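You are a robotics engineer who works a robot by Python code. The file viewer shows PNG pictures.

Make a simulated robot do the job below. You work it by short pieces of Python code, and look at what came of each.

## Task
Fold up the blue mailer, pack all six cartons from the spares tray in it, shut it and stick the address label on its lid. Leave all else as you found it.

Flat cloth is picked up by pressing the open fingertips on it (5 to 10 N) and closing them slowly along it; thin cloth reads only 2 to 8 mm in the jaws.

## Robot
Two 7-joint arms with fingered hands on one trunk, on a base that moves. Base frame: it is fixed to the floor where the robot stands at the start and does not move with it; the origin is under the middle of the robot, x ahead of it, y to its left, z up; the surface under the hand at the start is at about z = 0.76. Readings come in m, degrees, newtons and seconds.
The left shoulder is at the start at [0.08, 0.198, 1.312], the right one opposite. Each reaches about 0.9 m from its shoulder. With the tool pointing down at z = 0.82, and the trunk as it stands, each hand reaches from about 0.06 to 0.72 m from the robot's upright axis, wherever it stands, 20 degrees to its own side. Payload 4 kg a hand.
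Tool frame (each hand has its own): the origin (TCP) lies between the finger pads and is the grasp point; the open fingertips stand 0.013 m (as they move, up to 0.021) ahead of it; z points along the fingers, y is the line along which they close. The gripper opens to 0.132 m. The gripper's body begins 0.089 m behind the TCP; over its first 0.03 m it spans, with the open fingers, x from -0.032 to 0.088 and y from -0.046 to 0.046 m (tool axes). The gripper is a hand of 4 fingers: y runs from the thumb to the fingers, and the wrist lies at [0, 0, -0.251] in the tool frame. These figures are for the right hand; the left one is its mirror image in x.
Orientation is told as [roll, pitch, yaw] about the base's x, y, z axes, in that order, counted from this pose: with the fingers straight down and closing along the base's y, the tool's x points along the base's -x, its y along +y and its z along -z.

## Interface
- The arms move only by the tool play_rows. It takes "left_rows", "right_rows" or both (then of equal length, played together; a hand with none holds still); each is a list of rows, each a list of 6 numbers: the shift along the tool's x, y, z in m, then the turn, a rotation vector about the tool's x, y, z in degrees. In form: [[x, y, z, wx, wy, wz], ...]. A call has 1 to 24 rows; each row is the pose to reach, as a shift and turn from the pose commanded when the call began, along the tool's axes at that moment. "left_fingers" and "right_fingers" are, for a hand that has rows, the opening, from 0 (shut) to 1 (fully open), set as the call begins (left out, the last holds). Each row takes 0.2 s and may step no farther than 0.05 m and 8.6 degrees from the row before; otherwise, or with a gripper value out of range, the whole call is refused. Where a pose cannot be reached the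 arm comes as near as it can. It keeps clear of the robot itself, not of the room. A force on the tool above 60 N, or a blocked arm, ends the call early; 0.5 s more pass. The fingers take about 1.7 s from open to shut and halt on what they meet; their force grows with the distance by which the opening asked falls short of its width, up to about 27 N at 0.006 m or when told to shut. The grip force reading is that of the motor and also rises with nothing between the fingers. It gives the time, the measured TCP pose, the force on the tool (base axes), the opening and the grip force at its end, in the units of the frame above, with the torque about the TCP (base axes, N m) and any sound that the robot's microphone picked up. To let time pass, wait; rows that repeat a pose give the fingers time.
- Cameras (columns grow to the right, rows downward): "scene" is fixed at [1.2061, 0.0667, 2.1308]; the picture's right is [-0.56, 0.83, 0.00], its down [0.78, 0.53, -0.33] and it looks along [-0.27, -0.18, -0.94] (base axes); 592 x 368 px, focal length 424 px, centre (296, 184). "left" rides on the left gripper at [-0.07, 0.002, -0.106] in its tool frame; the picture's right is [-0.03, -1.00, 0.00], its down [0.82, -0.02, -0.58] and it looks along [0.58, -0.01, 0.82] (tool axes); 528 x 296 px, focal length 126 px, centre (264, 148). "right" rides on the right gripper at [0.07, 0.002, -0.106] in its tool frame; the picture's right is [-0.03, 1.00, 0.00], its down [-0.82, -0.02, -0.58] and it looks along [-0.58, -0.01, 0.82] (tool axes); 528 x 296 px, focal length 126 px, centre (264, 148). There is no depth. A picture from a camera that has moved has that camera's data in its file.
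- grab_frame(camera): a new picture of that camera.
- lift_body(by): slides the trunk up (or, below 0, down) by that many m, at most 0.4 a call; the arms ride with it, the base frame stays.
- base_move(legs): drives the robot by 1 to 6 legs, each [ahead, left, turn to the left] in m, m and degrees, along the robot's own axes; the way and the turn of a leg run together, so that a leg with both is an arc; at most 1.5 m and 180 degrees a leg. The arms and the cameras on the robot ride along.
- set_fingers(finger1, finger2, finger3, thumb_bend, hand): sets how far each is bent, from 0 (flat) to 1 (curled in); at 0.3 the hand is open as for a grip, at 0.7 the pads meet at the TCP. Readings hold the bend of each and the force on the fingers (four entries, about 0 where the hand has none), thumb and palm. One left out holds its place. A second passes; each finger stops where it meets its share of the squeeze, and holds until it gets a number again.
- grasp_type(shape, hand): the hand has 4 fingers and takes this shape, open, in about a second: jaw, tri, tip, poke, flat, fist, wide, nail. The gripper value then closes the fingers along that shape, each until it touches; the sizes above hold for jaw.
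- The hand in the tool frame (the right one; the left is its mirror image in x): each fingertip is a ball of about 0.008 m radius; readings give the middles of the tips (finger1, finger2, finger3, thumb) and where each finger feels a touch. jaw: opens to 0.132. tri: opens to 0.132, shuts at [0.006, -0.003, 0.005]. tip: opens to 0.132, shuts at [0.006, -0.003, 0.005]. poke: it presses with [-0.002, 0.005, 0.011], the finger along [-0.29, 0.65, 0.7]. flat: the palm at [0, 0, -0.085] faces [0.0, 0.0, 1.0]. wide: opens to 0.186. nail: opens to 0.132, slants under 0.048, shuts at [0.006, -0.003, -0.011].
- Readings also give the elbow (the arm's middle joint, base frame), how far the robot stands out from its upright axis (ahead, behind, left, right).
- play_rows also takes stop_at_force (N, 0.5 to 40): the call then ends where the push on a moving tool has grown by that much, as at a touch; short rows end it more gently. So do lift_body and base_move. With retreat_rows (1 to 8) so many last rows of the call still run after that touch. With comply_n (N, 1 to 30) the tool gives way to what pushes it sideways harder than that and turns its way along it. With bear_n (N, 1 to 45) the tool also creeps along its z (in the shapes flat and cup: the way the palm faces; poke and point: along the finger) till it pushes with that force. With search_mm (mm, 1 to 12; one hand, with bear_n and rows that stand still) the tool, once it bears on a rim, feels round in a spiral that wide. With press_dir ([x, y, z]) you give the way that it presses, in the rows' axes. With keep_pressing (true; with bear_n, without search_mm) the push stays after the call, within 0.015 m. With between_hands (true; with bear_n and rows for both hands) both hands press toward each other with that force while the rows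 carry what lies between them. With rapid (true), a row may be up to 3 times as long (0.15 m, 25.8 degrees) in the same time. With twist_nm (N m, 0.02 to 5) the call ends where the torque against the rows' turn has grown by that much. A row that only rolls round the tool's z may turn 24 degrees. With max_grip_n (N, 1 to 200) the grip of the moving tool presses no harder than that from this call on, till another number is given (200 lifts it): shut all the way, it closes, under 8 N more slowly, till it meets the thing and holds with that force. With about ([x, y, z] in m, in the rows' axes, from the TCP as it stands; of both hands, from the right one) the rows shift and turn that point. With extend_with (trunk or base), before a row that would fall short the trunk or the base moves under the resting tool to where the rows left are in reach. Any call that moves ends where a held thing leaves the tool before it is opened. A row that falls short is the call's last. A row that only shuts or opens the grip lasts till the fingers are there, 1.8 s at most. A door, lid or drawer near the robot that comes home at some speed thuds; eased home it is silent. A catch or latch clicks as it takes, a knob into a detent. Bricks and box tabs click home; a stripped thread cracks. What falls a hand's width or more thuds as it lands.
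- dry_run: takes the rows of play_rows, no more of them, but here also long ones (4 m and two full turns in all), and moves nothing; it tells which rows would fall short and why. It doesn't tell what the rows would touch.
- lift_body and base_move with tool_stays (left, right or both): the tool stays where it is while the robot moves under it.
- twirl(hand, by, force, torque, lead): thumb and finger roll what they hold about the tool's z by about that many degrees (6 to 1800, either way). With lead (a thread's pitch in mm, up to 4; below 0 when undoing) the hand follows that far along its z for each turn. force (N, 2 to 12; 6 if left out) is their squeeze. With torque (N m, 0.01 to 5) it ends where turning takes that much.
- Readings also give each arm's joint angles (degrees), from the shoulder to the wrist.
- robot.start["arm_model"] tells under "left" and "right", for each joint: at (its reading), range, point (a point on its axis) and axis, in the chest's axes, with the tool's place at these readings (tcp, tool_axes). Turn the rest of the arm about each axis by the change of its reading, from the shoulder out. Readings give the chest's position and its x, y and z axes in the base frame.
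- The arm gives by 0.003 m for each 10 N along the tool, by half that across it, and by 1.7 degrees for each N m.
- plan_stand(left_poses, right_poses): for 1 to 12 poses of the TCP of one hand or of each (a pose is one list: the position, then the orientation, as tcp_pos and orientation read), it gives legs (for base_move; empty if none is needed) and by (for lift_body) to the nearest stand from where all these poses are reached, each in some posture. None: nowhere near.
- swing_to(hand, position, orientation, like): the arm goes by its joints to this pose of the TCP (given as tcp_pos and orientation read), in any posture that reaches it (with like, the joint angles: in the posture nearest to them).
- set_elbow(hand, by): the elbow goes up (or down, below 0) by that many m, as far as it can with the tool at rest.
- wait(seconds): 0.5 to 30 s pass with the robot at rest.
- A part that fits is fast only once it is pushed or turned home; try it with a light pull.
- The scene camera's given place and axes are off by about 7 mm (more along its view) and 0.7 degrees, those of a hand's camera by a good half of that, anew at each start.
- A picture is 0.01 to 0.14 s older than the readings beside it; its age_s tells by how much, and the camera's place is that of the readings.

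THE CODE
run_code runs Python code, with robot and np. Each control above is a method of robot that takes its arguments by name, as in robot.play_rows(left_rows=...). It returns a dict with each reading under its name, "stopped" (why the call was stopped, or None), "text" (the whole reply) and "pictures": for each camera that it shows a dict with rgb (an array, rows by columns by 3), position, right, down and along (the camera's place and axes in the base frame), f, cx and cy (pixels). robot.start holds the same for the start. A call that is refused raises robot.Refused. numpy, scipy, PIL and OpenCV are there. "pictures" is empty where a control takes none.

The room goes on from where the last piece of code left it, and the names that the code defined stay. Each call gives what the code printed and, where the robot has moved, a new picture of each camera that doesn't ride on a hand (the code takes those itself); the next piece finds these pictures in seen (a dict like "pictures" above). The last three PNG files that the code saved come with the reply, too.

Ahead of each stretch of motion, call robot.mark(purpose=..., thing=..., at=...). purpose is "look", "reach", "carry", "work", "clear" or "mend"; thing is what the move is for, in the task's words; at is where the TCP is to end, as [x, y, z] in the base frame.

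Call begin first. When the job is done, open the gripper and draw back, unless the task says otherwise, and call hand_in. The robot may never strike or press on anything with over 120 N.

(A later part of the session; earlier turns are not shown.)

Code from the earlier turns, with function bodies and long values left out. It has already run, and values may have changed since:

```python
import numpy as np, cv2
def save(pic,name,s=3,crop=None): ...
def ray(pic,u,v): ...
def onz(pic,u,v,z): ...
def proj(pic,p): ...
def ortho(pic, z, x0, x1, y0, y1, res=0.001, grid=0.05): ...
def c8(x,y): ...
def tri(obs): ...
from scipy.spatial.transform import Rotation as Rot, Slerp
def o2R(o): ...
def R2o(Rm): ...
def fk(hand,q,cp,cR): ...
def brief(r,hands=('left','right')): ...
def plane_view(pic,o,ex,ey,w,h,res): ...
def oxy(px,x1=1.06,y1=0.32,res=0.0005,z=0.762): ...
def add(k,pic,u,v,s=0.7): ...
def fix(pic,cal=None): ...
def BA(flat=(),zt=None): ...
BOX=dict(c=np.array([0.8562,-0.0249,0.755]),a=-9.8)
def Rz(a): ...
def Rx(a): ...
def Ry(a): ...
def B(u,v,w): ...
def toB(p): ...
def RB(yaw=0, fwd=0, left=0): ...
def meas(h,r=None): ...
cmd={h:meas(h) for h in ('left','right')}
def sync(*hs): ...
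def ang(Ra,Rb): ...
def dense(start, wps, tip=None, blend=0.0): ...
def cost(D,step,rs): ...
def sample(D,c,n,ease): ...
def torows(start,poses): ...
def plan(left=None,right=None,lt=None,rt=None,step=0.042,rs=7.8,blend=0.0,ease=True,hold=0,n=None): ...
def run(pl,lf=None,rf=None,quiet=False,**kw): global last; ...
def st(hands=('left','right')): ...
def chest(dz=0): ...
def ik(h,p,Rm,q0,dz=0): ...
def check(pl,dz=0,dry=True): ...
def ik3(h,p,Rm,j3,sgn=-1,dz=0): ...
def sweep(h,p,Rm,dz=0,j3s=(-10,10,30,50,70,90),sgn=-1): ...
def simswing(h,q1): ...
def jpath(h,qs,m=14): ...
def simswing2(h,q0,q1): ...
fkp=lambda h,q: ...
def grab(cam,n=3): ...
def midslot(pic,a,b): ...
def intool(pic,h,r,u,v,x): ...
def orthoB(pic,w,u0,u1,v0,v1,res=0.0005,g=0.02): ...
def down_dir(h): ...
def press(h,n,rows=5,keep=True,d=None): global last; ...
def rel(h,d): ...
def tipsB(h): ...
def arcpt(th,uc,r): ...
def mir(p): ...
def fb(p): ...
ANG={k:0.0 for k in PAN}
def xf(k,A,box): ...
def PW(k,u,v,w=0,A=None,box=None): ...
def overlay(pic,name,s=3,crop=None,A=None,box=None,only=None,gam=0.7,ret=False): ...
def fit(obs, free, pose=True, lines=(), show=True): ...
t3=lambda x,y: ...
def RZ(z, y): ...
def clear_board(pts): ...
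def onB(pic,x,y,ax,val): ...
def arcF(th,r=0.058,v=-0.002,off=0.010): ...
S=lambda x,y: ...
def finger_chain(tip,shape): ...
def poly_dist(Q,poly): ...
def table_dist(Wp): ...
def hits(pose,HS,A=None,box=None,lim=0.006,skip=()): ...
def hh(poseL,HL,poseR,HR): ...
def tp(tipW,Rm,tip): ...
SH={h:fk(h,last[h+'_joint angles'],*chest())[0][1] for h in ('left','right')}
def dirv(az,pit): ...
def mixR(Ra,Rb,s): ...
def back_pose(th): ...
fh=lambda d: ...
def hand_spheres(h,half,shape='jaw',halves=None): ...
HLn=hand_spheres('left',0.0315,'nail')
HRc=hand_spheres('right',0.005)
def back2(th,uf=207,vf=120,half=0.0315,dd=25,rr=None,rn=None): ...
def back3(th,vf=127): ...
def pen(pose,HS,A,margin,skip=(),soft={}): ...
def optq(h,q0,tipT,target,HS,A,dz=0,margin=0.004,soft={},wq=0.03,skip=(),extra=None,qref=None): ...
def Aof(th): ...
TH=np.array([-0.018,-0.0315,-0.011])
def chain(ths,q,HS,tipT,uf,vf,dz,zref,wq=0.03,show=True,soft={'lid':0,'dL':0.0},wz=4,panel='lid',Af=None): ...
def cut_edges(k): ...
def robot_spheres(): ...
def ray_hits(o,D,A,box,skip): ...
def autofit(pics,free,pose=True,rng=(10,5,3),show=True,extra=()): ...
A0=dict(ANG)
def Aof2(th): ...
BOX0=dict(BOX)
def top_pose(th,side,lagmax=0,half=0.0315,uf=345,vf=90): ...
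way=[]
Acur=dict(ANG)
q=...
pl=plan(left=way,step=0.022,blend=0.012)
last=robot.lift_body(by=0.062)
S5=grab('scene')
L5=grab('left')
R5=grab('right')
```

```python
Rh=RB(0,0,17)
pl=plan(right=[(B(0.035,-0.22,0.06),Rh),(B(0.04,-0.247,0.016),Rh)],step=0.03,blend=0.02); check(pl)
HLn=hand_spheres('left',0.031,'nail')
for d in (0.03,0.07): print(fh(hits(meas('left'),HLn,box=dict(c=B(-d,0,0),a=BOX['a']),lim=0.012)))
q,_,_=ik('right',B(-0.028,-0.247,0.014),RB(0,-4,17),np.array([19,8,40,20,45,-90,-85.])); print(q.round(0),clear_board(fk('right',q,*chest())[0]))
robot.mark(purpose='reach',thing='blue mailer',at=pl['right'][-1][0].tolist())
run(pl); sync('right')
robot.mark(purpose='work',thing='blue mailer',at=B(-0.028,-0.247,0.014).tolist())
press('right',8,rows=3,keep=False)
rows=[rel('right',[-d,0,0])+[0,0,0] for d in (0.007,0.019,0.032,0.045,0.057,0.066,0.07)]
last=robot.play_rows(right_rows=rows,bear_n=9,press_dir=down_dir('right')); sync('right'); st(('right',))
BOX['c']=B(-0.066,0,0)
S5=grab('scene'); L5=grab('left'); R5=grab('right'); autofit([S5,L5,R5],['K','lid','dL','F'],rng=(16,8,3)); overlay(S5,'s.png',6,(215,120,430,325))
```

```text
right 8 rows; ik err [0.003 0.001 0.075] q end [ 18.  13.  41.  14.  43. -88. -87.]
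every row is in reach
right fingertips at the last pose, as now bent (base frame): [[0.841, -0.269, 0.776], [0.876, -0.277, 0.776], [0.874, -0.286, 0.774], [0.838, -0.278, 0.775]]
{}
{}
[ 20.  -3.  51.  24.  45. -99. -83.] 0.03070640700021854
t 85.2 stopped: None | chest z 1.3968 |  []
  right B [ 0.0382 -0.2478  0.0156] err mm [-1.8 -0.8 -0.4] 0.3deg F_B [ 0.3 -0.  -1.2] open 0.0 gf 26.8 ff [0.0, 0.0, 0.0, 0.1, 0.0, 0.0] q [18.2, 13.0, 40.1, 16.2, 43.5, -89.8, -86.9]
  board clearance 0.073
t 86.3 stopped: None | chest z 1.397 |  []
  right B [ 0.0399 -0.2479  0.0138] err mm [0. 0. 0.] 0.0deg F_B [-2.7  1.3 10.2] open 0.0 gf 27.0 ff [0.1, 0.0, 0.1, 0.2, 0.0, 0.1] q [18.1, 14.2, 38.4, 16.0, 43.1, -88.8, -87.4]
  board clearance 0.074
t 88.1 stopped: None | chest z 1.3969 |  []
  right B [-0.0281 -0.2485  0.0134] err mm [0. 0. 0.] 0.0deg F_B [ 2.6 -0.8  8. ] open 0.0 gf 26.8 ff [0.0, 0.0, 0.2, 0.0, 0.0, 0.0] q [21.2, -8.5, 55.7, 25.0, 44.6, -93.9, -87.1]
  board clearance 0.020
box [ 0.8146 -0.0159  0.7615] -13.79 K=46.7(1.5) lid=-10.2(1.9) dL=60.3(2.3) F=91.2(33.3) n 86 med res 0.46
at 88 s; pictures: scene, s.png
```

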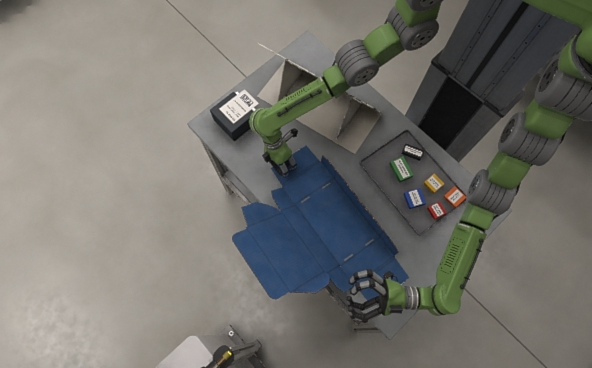

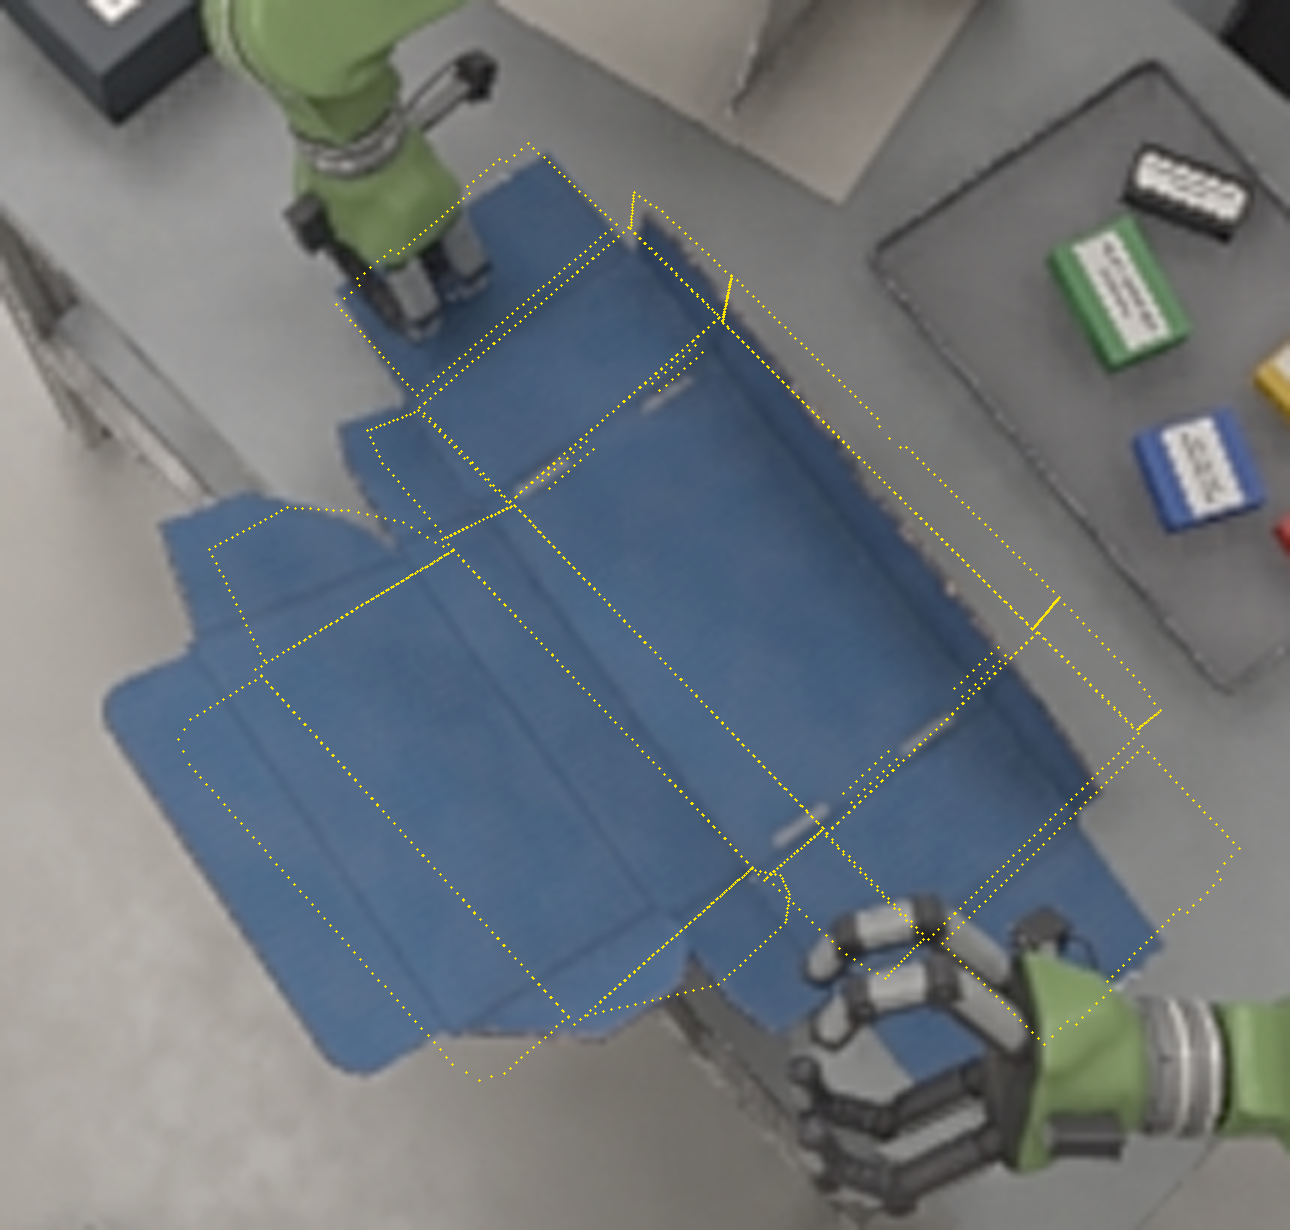

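```python
S2_=lambda x,y:(215+x/6,120+y/6)
ANG.update(K=39.2,lid=1.9,dL=51,F=91)
fit([(S5,S2_(544,152),'CR',-75.5,-281),(S5,S2_(1162,941),'CL',-75.5,281),(S5,S2_(159,524),'dR',288,-181),(S5,S2_(778,1031),'eKL',139,200)],[])
autofit([S5,L5,R5],['K','lid','dL','F']); overlay(S5,'s.png',6,(215,120,430,325)); overlay(R5,'r.png')
print(toB(SH['left']),toB(SH['right']),toB(meas('right')[0]),tipsB('right'),toB([0.735,0.232,0.76]))
```

```text
box [ 0.8449 -0.0248  0.7615] -20.58 {} res [-0.5  0.2  0.4 -0.1  0.2 -0.6 -0.2  0.5]
box [ 0.8435 -0.0238  0.7615] -21.04 K=37.3(0.3) lid=2.5(0.4) dL=49.8(0.6) F=90.8(1.2) n 294 med res 0.29
[-0.4151  0.1524  0.6685] [-0.3502 -0.2372  0.6688] [ 0.0376 -0.2459  0.0134] [[ 0.0178 -0.2418  0.01  ]
 [ 0.0548 -0.2367  0.0104]
 [ 0.0558 -0.2463  0.0083]
 [ 0.0198 -0.2505  0.0094]] [-0.1931  0.1998 -0.0015]
at 88 s; pictures: s.png, r.png
```

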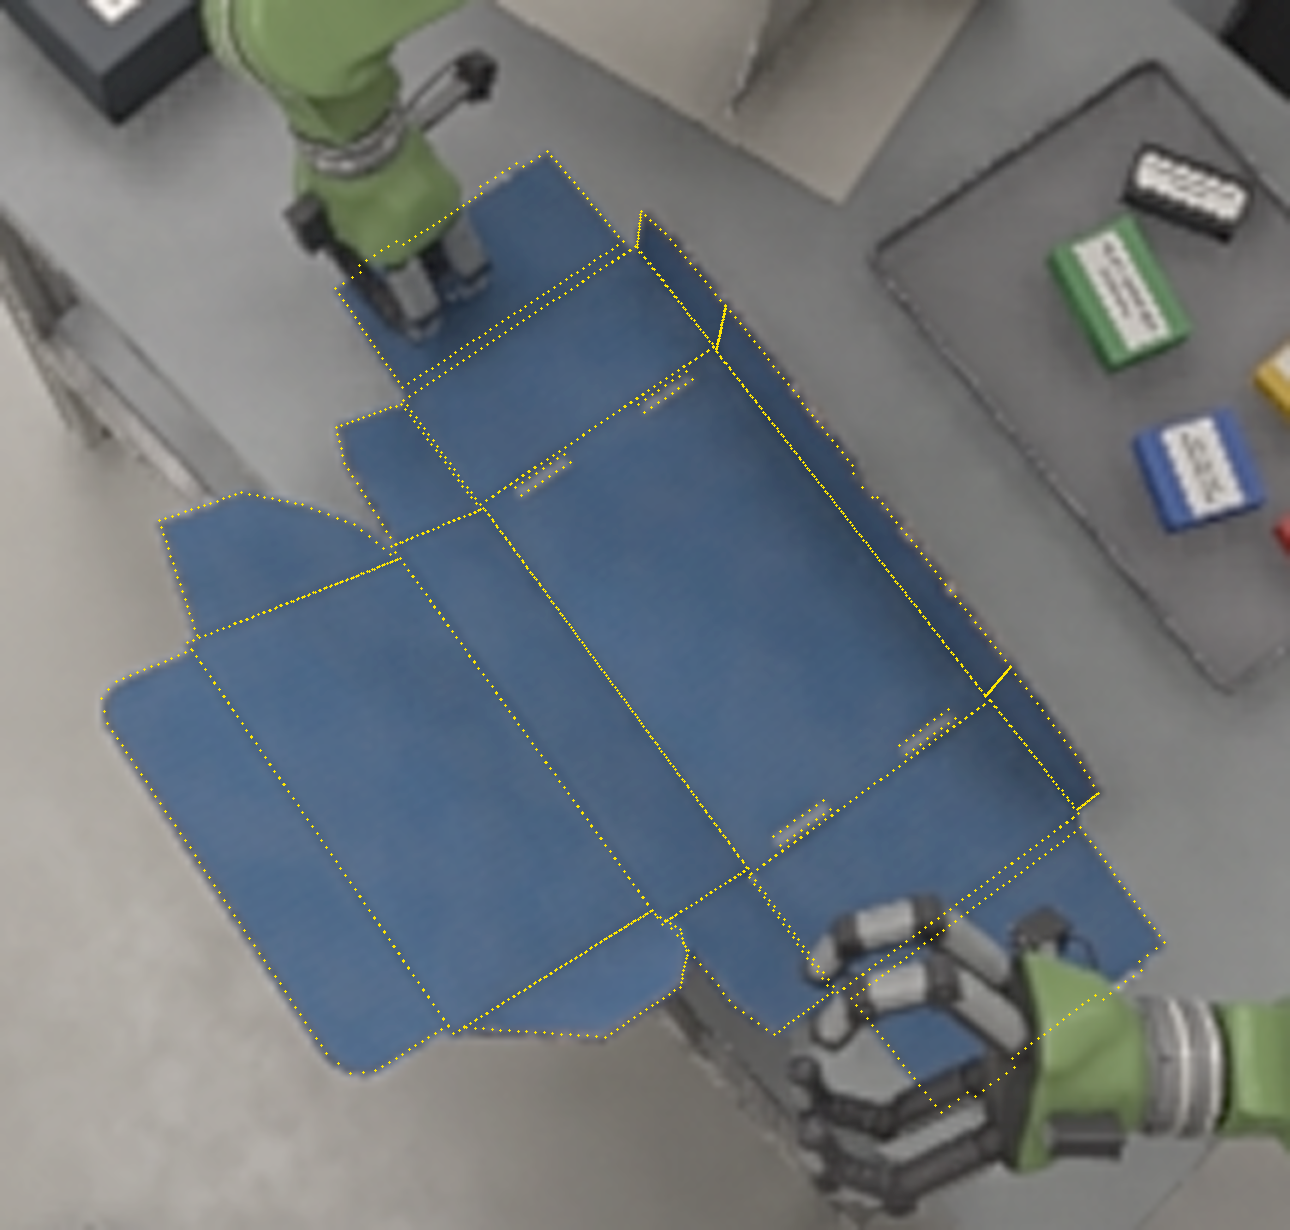

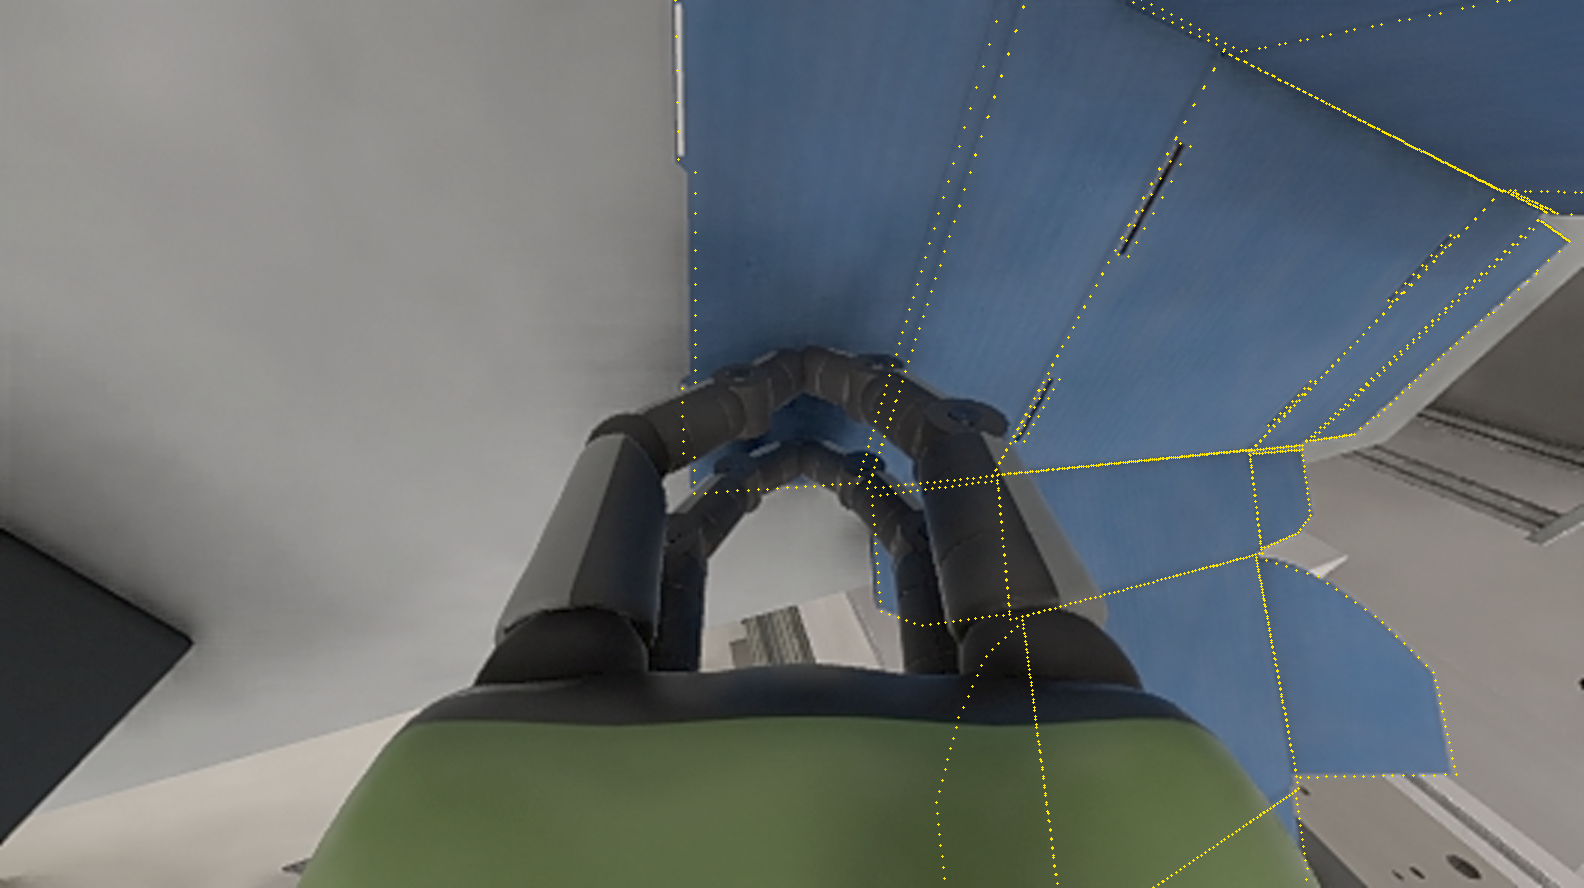

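```python
def align(Rm,z):
    z=np.array(z,float); z/=np.linalg.norm(z); a=np.cross(Rm[:,2],z); s=np.linalg.norm(a)
    return Rot.from_rotvec(a/max(s,1e-9)*np.arctan2(s,Rm[:,2]@z)).as_matrix()@Rm
sync('left'); zl=cmd['left'][1][:,2].copy(); zl[2]=0; zl/=np.linalg.norm(zl)
Rl=align(cmd['left'][1],zl*np.sin(np.radians(15))+np.array([0,0,-np.cos(np.radians(15))]))
NB=np.array([0,-0.031,-0.011])
pl=plan(left=[(B(0.03,0.255,0.10),mixR(cmd['left'][1],Rl,0.8)),(B(-0.005,0.25,0.0125),Rl)],lt=NB,blend=0.03,step=0.035); check(pl)
print([fh(hits(ps,HLn,lim=0.005)) for ps in pl['left']][-3:],[i for i,ps in enumerate(pl['left']) if hits(ps,HLn,lim=0.005)])
robot.mark(purpose='mend',thing='blue mailer',at=pl['left'][-1][0].tolist())
run(pl); sync('left'); press('left',6,rows=3,keep=False); print(tipsB('left'))
cL=tipsB('left')[2:].mean(0); cR=tipsB('right')[2:].mean(0); NEW=dict(c=np.array([0.83,-0.012,0.7615]),a=-5.0)
rowsL=[];rowsR=[]
for s in (0.06,0.17,0.3,0.44,0.58,0.72,0.85,0.95,1.0):
    c=BOX['c']+(NEW['c']-BOX['c'])*s; a=BOX['a']+(NEW['a']-BOX['a'])*s; dR_=Rz(a-BOX['a'])
    for h,rows in (('left',rowsL),('right',rowsR)): rows.append((c+dR_@(cmd[h][0]-BOX['c']),dR_@cmd[h][1]))
pl={'left':rowsL,'right':rowsR}; check(pl)
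```

```text
left 12 rows; ik err [0.002 0.002 0.293] q end [  7.   0.  15.  70.  39. -91. -68.]
every row is in reach
left fingertips at the last pose, as now bent (base frame): [[0.901, 0.153, 0.784], [0.936, 0.149, 0.79], [0.945, 0.208, 0.778], [0.909, 0.214, 0.772]]
[{}, {}, {'CL/f4.d': 4.1, 'CL/f4.tip': 0.9, 'table/f4.tip': 3.0}] [11]
t 91.6 stopped: None | chest z 1.3972 |  []
  left B [0.0029 0.2185 0.0082] err mm [-0.7 -0.   0.1] 0.3deg F_B [-0.4  0.6  3. ] open 0.0443 gf 0.1 ff [0.0, 0.0, 0.1, 0.1, 2.3, 0.0] q [6.8, -0.6, 15.9, 69.7, 39.2, -90.7, -68.1]
t 92.6 stopped: None | chest z 1.3972 |  []
  left B [0.0039 0.2183 0.0086] err mm [0. 0. 0.] 0.0deg F_B [0.7 1.2 5.2] open 0.0446 gf 0.0 ff [0.0, 0.0, 0.0, 0.0, 5.4, 0.1] q [6.7, -0.3, 15.7, 69.3, 39.0, -90.5, -68.1]
[[-0.0098  0.1859  0.0227]
 [ 0.0255  0.195   0.0288]
 [ 0.0119  0.2523  0.0163]
 [-0.0236  0.2437  0.0108]]
left 9 rows; ik err [0.    0.    0.293] q end [  8. -17.  19.  84.  35. -89. -53.]
right 9 rows; ik err [0.001 0.    0.023] q end [ 16.  15.  37.  17.  43. -93. -98.]
every row is in reach
left fingertips at the last pose, as now bent (base frame): [[0.837, 0.174, 0.781], [0.872, 0.18, 0.787], [0.864, 0.239, 0.775], [0.828, 0.233, 0.769]]
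right fingertips at the last pose, as now bent (base frame): [[0.825, -0.253, 0.768], [0.861, -0.251, 0.767], [0.861, -0.26, 0.766], [0.825, -0.262, 0.767]]
at 93 s; pictures: scene
```

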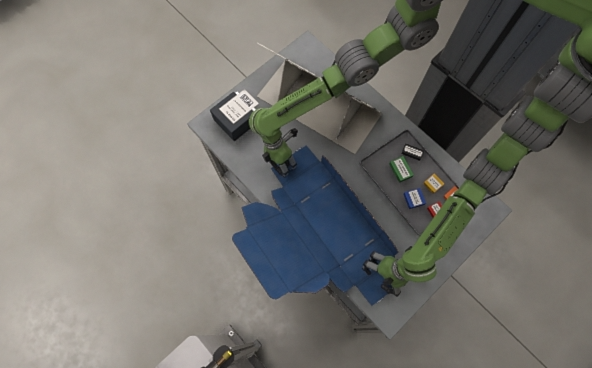

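```python
pl['left']=[(p-[0,0,0.001],Rm) for p,Rm in pl['left']]
robot.mark(purpose='mend',thing='blue mailer',at=pl['left'][-1][0].tolist())
run(pl); BOX.update(NEW)
S5=grab('scene'); L5=grab('left'); R5=grab('right'); autofit([S5,L5,R5],['K','lid','dL','F'],rng=(12,6,3)); overlay(S5,'s.png',6,(215,120,430,325))
```

```text
t 95.0 stopped: None | chest z 1.397 |  []
  left B [-0.0734  0.2185  0.0076] err mm [0.1 1.4 0. ] 0.4deg F_B [3.1 0.2 6.2] open 0.0447 gf 0.1 ff [0.0, 0.0, 0.0, 0.1, 6.4, 0.0] q [8.1, -17.2, 19.5, 83.7, 35.3, -88.6, -53.8]
  right B [ 0.0844 -0.2203  0.0137] err mm [-2.8 -0.6  0.3] 0.5deg F_B [-3.3 -4.  12.6] open 0.0 gf 27.0 ff [0.1, 0.0, 0.1, 0.1, 0.1, 0.0] q [15.6, 13.6, 38.7, 16.6, 43.1, -93.7, -97.5]
  board clearance 0.075
box [ 0.8321 -0.012   0.7615] -6.65 K=38.5(0.3) lid=0.6(0.4) dL=50.4(0.5) F=92.2(1.0) n 282 med res 0.34
at 95 s; pictures: scene, s.png
```

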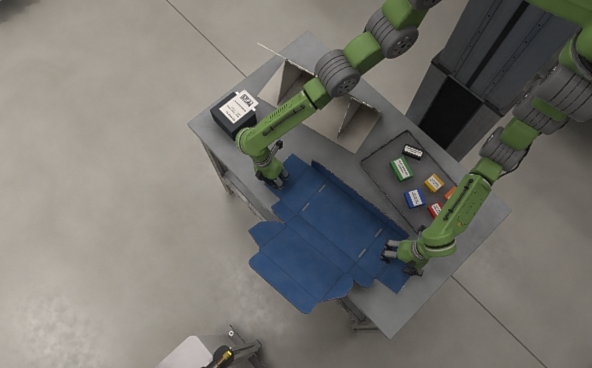

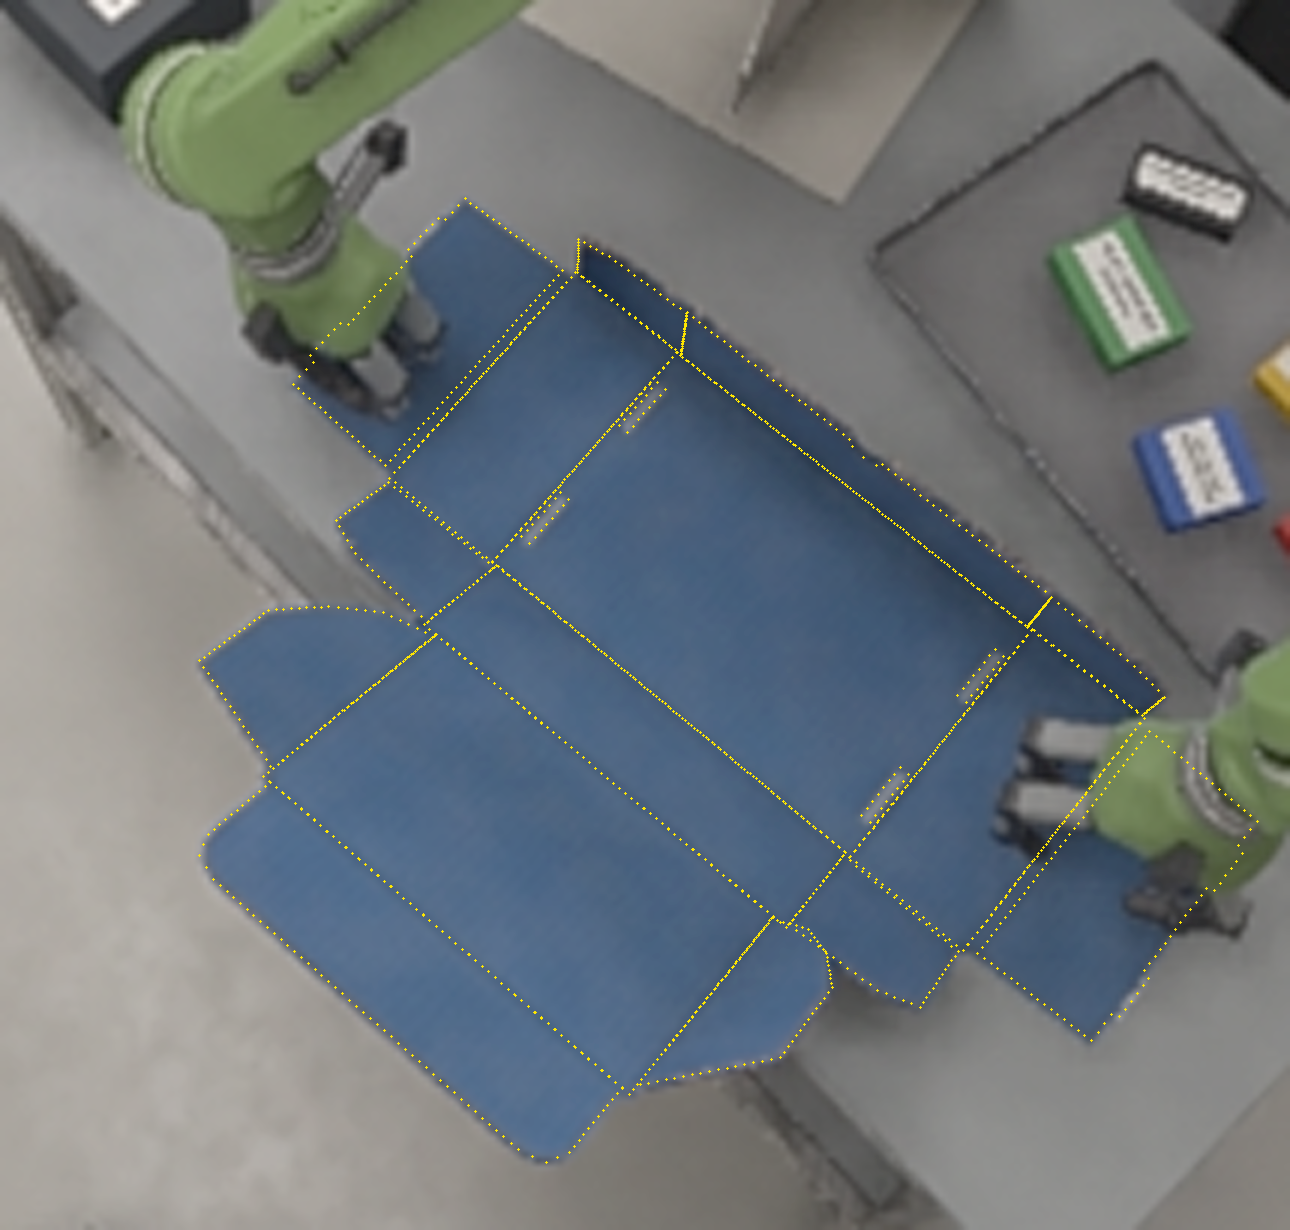

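```python
A0=dict(ANG); A0.update(K=38.5,lid=0.6,tuck=-1.5)
def Aof2(th):
    A=dict(A0); A['K']=th; A['lid']=np.interp(th,[38.5,80,135],[0.6,13,17]); A['tuck']=np.interp(th,[38.5,80],[-1.5,2]); return A
def top_pose(th,uf=352,vf=88,dn=0,dv=0,half=0.031):
    A=Aof2(th); Rk,t=xf('tuck',A,BOX); n=Rk[:,2]; s=(th-38.5)/97
    z=np.array([np.interp(s,[0,0.5,1],[0.56,0.35,0.15]),-0.78,np.interp(s,[0,0.5,1],[-0.26,-0.25,-0.3])]); z=Rz(BOX['a'])@z/np.linalg.norm(z)
    y=n-z*(n@z); y/=np.linalg.norm(y); y=-y; Rm=np.stack([np.cross(y,z),y,z],1)
    return tp(PW('tuck',uf,vf+dv,-11.5+dn,A)-n*0.018*abs(Rm[:,0]@n),Rm,[0,half,-0.011]),A
q=np.array([5,40,0,25,110,-60,45.])
for th in (38.5,45,55,65,80,100,120,135):
    ps,A=top_pose(th); q,ep,er=ik('left',*ps,q); w=ps[0]-0.251*ps[1][:,2]; hz=np.linalg.norm((w-SH['left'])[:2])
    print(' ',th,toB(ps[0]).round(3),'max trunk %.3f'%(w[2]+np.sqrt(0.636**2-hz**2)),q.round(0),'%.1f %.1f'%(ep,er),fh(hits(ps,HLn,A,lim=-0.0005)),fh(hits(meas('right'),HRc,A,lim=0.01,skip=('CR','BR','table'))))
sync('left')
way=[(cmd['left'][0]+[0,0,0.06],cmd['left'][1]),top_pose(38.5,uf=335,dv=130,dn=45)[0],top_pose(38.5,dv=85,dn=-2)[0],top_pose(38.5,dv=45,dn=-10)[0],top_pose(38.5,dn=-5)[0]]
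pl=plan(left=way,step=0.035,blend=0.02); check(pl); print([(i,fh(hits(ps,HLn,A0,lim=0.003))) for i,ps in enumerate(pl['left']) if hits(ps,HLn,A0,lim=0.003)])
```

```text
38.5 [0.295 0.063 0.181] max trunk 1.395 [  7.  36.   5.  27. 104. -63.  54.] 0.0 0.0 {'dL/palm': -1.3} {}
  45 [0.266 0.062 0.206] max trunk 1.450 [  8.  20.  16.  43.  97. -67.  58.] 0.0 0.0 {} {}
  55 [0.215 0.061 0.236] max trunk 1.525 [  8.   6.  24.  60.  93. -74.  54.] 0.0 0.0 {} {}
  65 [0.159 0.062 0.254] max trunk 1.585 [ 10.  -5.  27.  73.  93. -80.  45.] 0.0 0.0 {} {}
  80 [0.072 0.067 0.26 ] max trunk 1.641 [ 13. -18.  28.  89.  97. -90.  28.] 0.0 0.0 {} {}
  100 [-0.026  0.073  0.238] max trunk 1.661 [  18.  -30.   26.  100.  104. -102.    7.] 0.0 0.0 {} {}
  120 [-0.108  0.08   0.183] max trunk 1.634 [  26.  -36.   20.  101.  108. -115.  -18.] 0.0 0.0 {} {}
  135 [-0.153  0.085  0.125] max trunk 1.587 [  31.  -34.   14.   95.  108. -122.  -41.] 0.0 0.0 {} {}
left 29 rows; ik err [0.267 0.11  0.301] q end [  7.  42.  -5.  30. 105. -63.  52.]
every row is in reach
left fingertips at the last pose, as now bent (base frame): [[1.156, 0.045, 0.927], [1.128, 0.036, 0.907], [1.102, 0.008, 0.954], [1.13, 0.016, 0.976]]
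[(27, {'dL/cube': 2.0}), (28, {'dL/f2.p': 0.1, 'dL/palm': -2.2})]
at 95 s; pictures: scene
```

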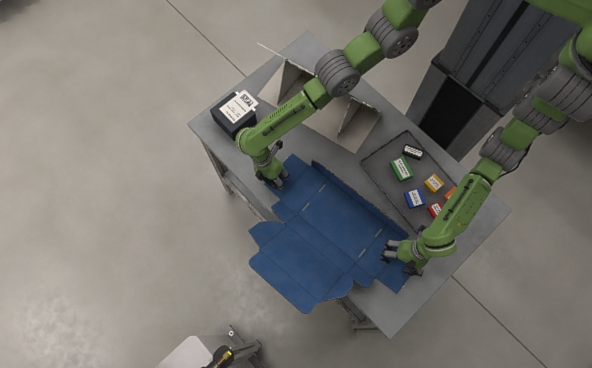

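```python
way=[(cmd['left'][0]+[0,0,0.06],mixR(cmd['left'][1],top_pose(38.5)[0][1],0.12)),(top_pose(38.5,uf=335,dv=130,dn=45)[0][0],mixR(cmd['left'][1],top_pose(38.5)[0][1],0.8)),top_pose(38.5,dv=85,dn=-2)[0],top_pose(38.5,dv=45,dn=-10)[0],top_pose(38.5,dv=3,dn=-4)[0]]
pl=plan(left=way,step=0.04,rs=8.2,blend=0.02); check(pl); print([(i,fh(hits(ps,HLn,A0,lim=0.003))) for i,ps in enumerate(pl['left']) if hits(ps,HLn,A0,lim=0.003)])
robot.mark(purpose='work',thing='blue mailer',at=meas('right')[0].tolist())
sync('right'); press('right',30,rows=3)
robot.mark(purpose='reach',thing='blue mailer',at=pl['left'][-1][0].tolist())
run(pl)
S5=grab('scene'); L5=grab('left'); R5=grab('right'); autofit([S5,L5,R5],['K','lid','dL','tuck']); overlay(L5,'l.png')
def tips_in(k,h='left'):
    Rk,t=xf(k,ANG,BOX); p,Rm=meas(h); print(np.array([(Rk.T@(p+Rm@np.array(x)-t))*1000 for x in last[h+'_fingertips']]).round(0).tolist())
tips_in('tuck')
```

```text
left 24 rows; ik err [0.773 0.364 0.302] q end [  8.  42.  -7.  32. 104. -63.  53.]
every row is in reach
left fingertips at the last pose, as now bent (base frame): [[1.155, 0.049, 0.928], [1.127, 0.039, 0.907], [1.102, 0.011, 0.955], [1.129, 0.02, 0.976]]
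[(22, {'dL/cube': -0.9}), (23, {'dL/f2.p': 1.4, 'dL/palm': -0.8})]
t 95.8 stopped: None | chest z 1.3968 |  []
  right B [ 0.0402 -0.2447  0.0134] err mm [0. 0. 0.] 0.0deg F_B [-8.3  0.6 30.1] open 0.0 gf 26.9 ff [0.0, 0.0, 0.0, 0.1, 0.0, 0.1] q [15.7, 15.3, 36.7, 16.1, 42.9, -93.0, -98.3]
  board clearance 0.076
t 101.6 stopped: None | chest z 1.3919 |  []
  left B [0.2961 0.0646 0.178 ] err mm [-0.9 -1.8 -0.2] 0.5deg F_B [-0.5  0.1 -0.3] open 0.0469 gf 0.0 ff [0.1, 0.1, 0.1, 0.0, 0.1, 0.0] q [7.5, 35.1, 6.5, 25.7, 105.1, -63.2, 53.0]
box [ 0.8327 -0.0116  0.7615] -6.55 K=37.6(0.3) lid=2.3(0.6) dL=45.6(1.1) tuck=-1.9(1.1) n 243 med res 0.31
[[368.0, 95.0, -16.0], [333.0, 82.0, -16.0], [346.0, 51.0, 34.0], [380.0, 63.0, 36.0]]
at 102 s; pictures: scene, l.png
```

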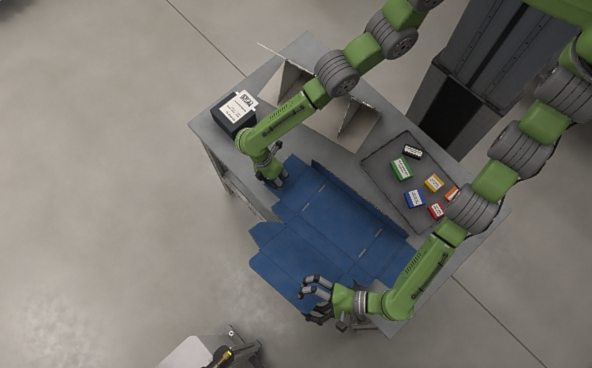

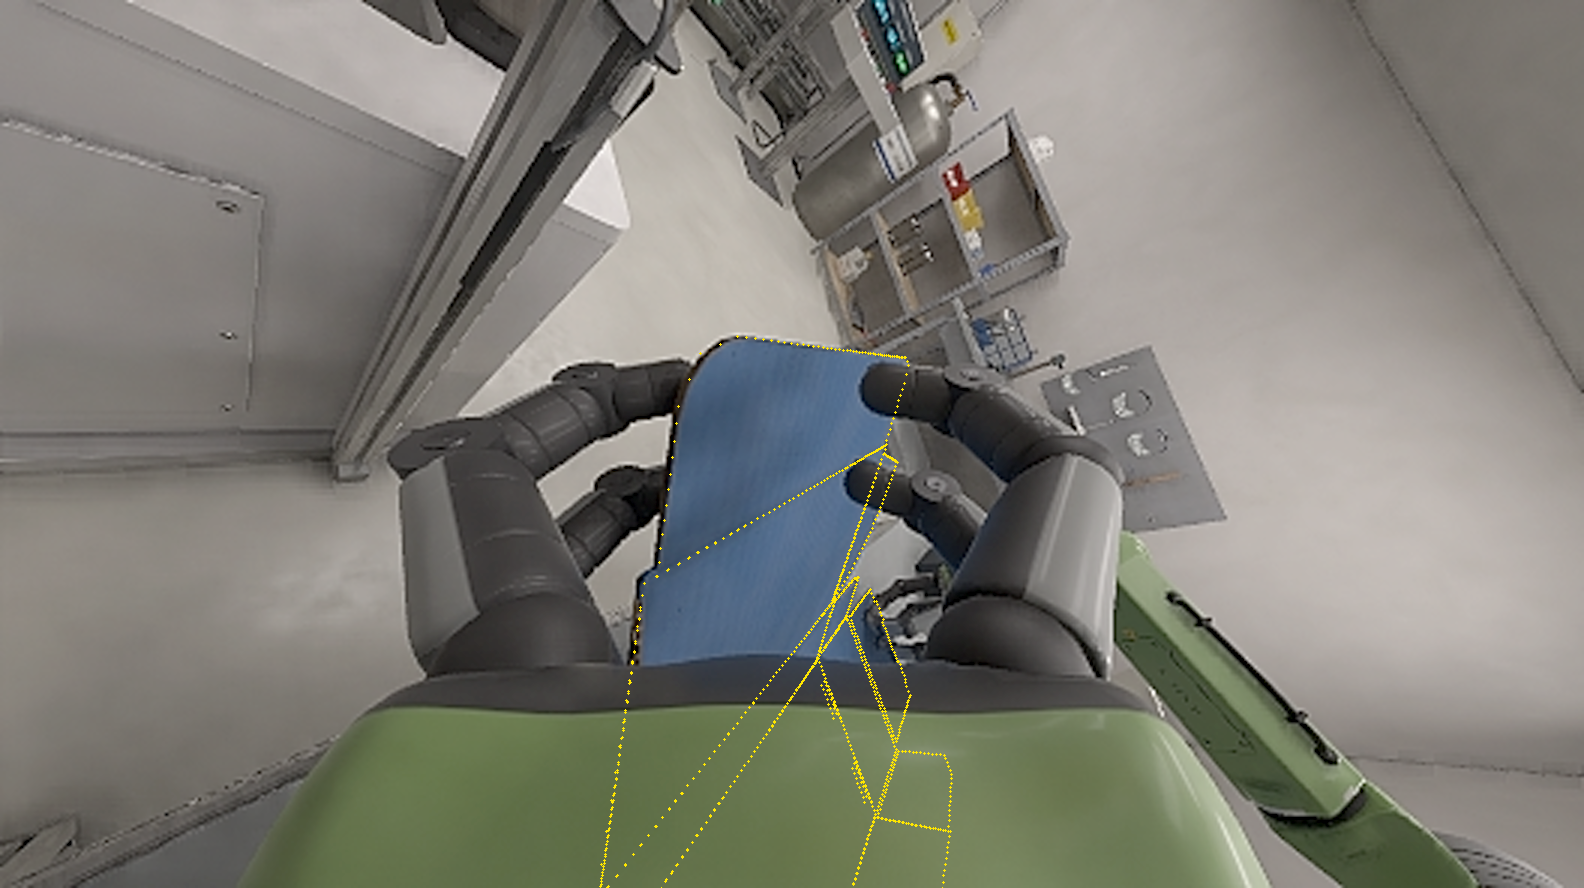

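```python
pl=plan(left=[top_pose(th)[0] for th in np.arange(41,116,3.5)],step=0.022,rs=7); check(pl)
robot.mark(purpose='work',thing='blue mailer',at=pl['left'][-1][0].tolist())
run(pl); st(('right',)); ANG.update(Aof2(114.5))
def look(free,rng=(12,6,3),pose=True,crop=(215,120,430,325),show='slr'):
    global S5,L5,R5
    S5=grab('scene'); L5=grab('left'); R5=grab('right')
    if free is not None: autofit([S5,L5,R5],free,rng=rng,pose=pose)
    if 's' in show: overlay(S5,'s.png',6,crop)
    if 'l' in show: overlay(L5,'l.png')
    if 'r' in show: overlay(R5,'r.png')
look(['K','lid','dL','tuck'],rng=(20,10,4)); tips_in('tuck')
```

```text
left 21 rows; ik err [0.004 0.002 0.253] q end [  23.  -38.   27.  100.  107. -111.  -11.]
every row is in reach
left fingertips at the last pose, as now bent (base frame): [[0.762, 0.077, 0.997], [0.786, 0.09, 0.972], [0.741, 0.095, 0.932], [0.716, 0.083, 0.956]]
t 106.8 stopped: None | chest z 1.3915 |  []
  left B [-0.0894  0.0784  0.2003] err mm [-1.9  0.  -0.6] 0.6deg F_B [ 0.3 -0.1  0.4] open 0.0439 gf 0.0 ff [0.7, 0.0, 0.2, 0.1, 0.0, 0.0] q [23.6, -38.9, 28.5, 97.8, 107.2, -110.3, -11.9]
t 106.8 stopped: None | chest z 1.3915 |  []
  right B [ 0.0394 -0.2455  0.0133] err mm [ 0.2 -0.3 -0.1] 0.1deg F_B [-9.7  0.8 30.8] open 0.0 gf 27.2 ff [0.0, 0.0, 0.0, 0.0, 0.0, 0.0] q [15.7, 14.9, 39.4, 13.9, 42.9, -93.0, -98.4]
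  board clearance 0.077
box [ 0.8333 -0.0129  0.7615] -6.4 K=123.1(0.4) lid=3.6(0.7) dL=51.4(1.4) tuck=4.6(0.8) n 408 med res 0.57
[[368.0, 82.0, -10.0], [335.0, 98.0, -11.0], [335.0, 97.0, 49.0], [368.0, 82.0, 52.0]]
at 107 s; pictures: scene, s.png, l.png, r.png
```

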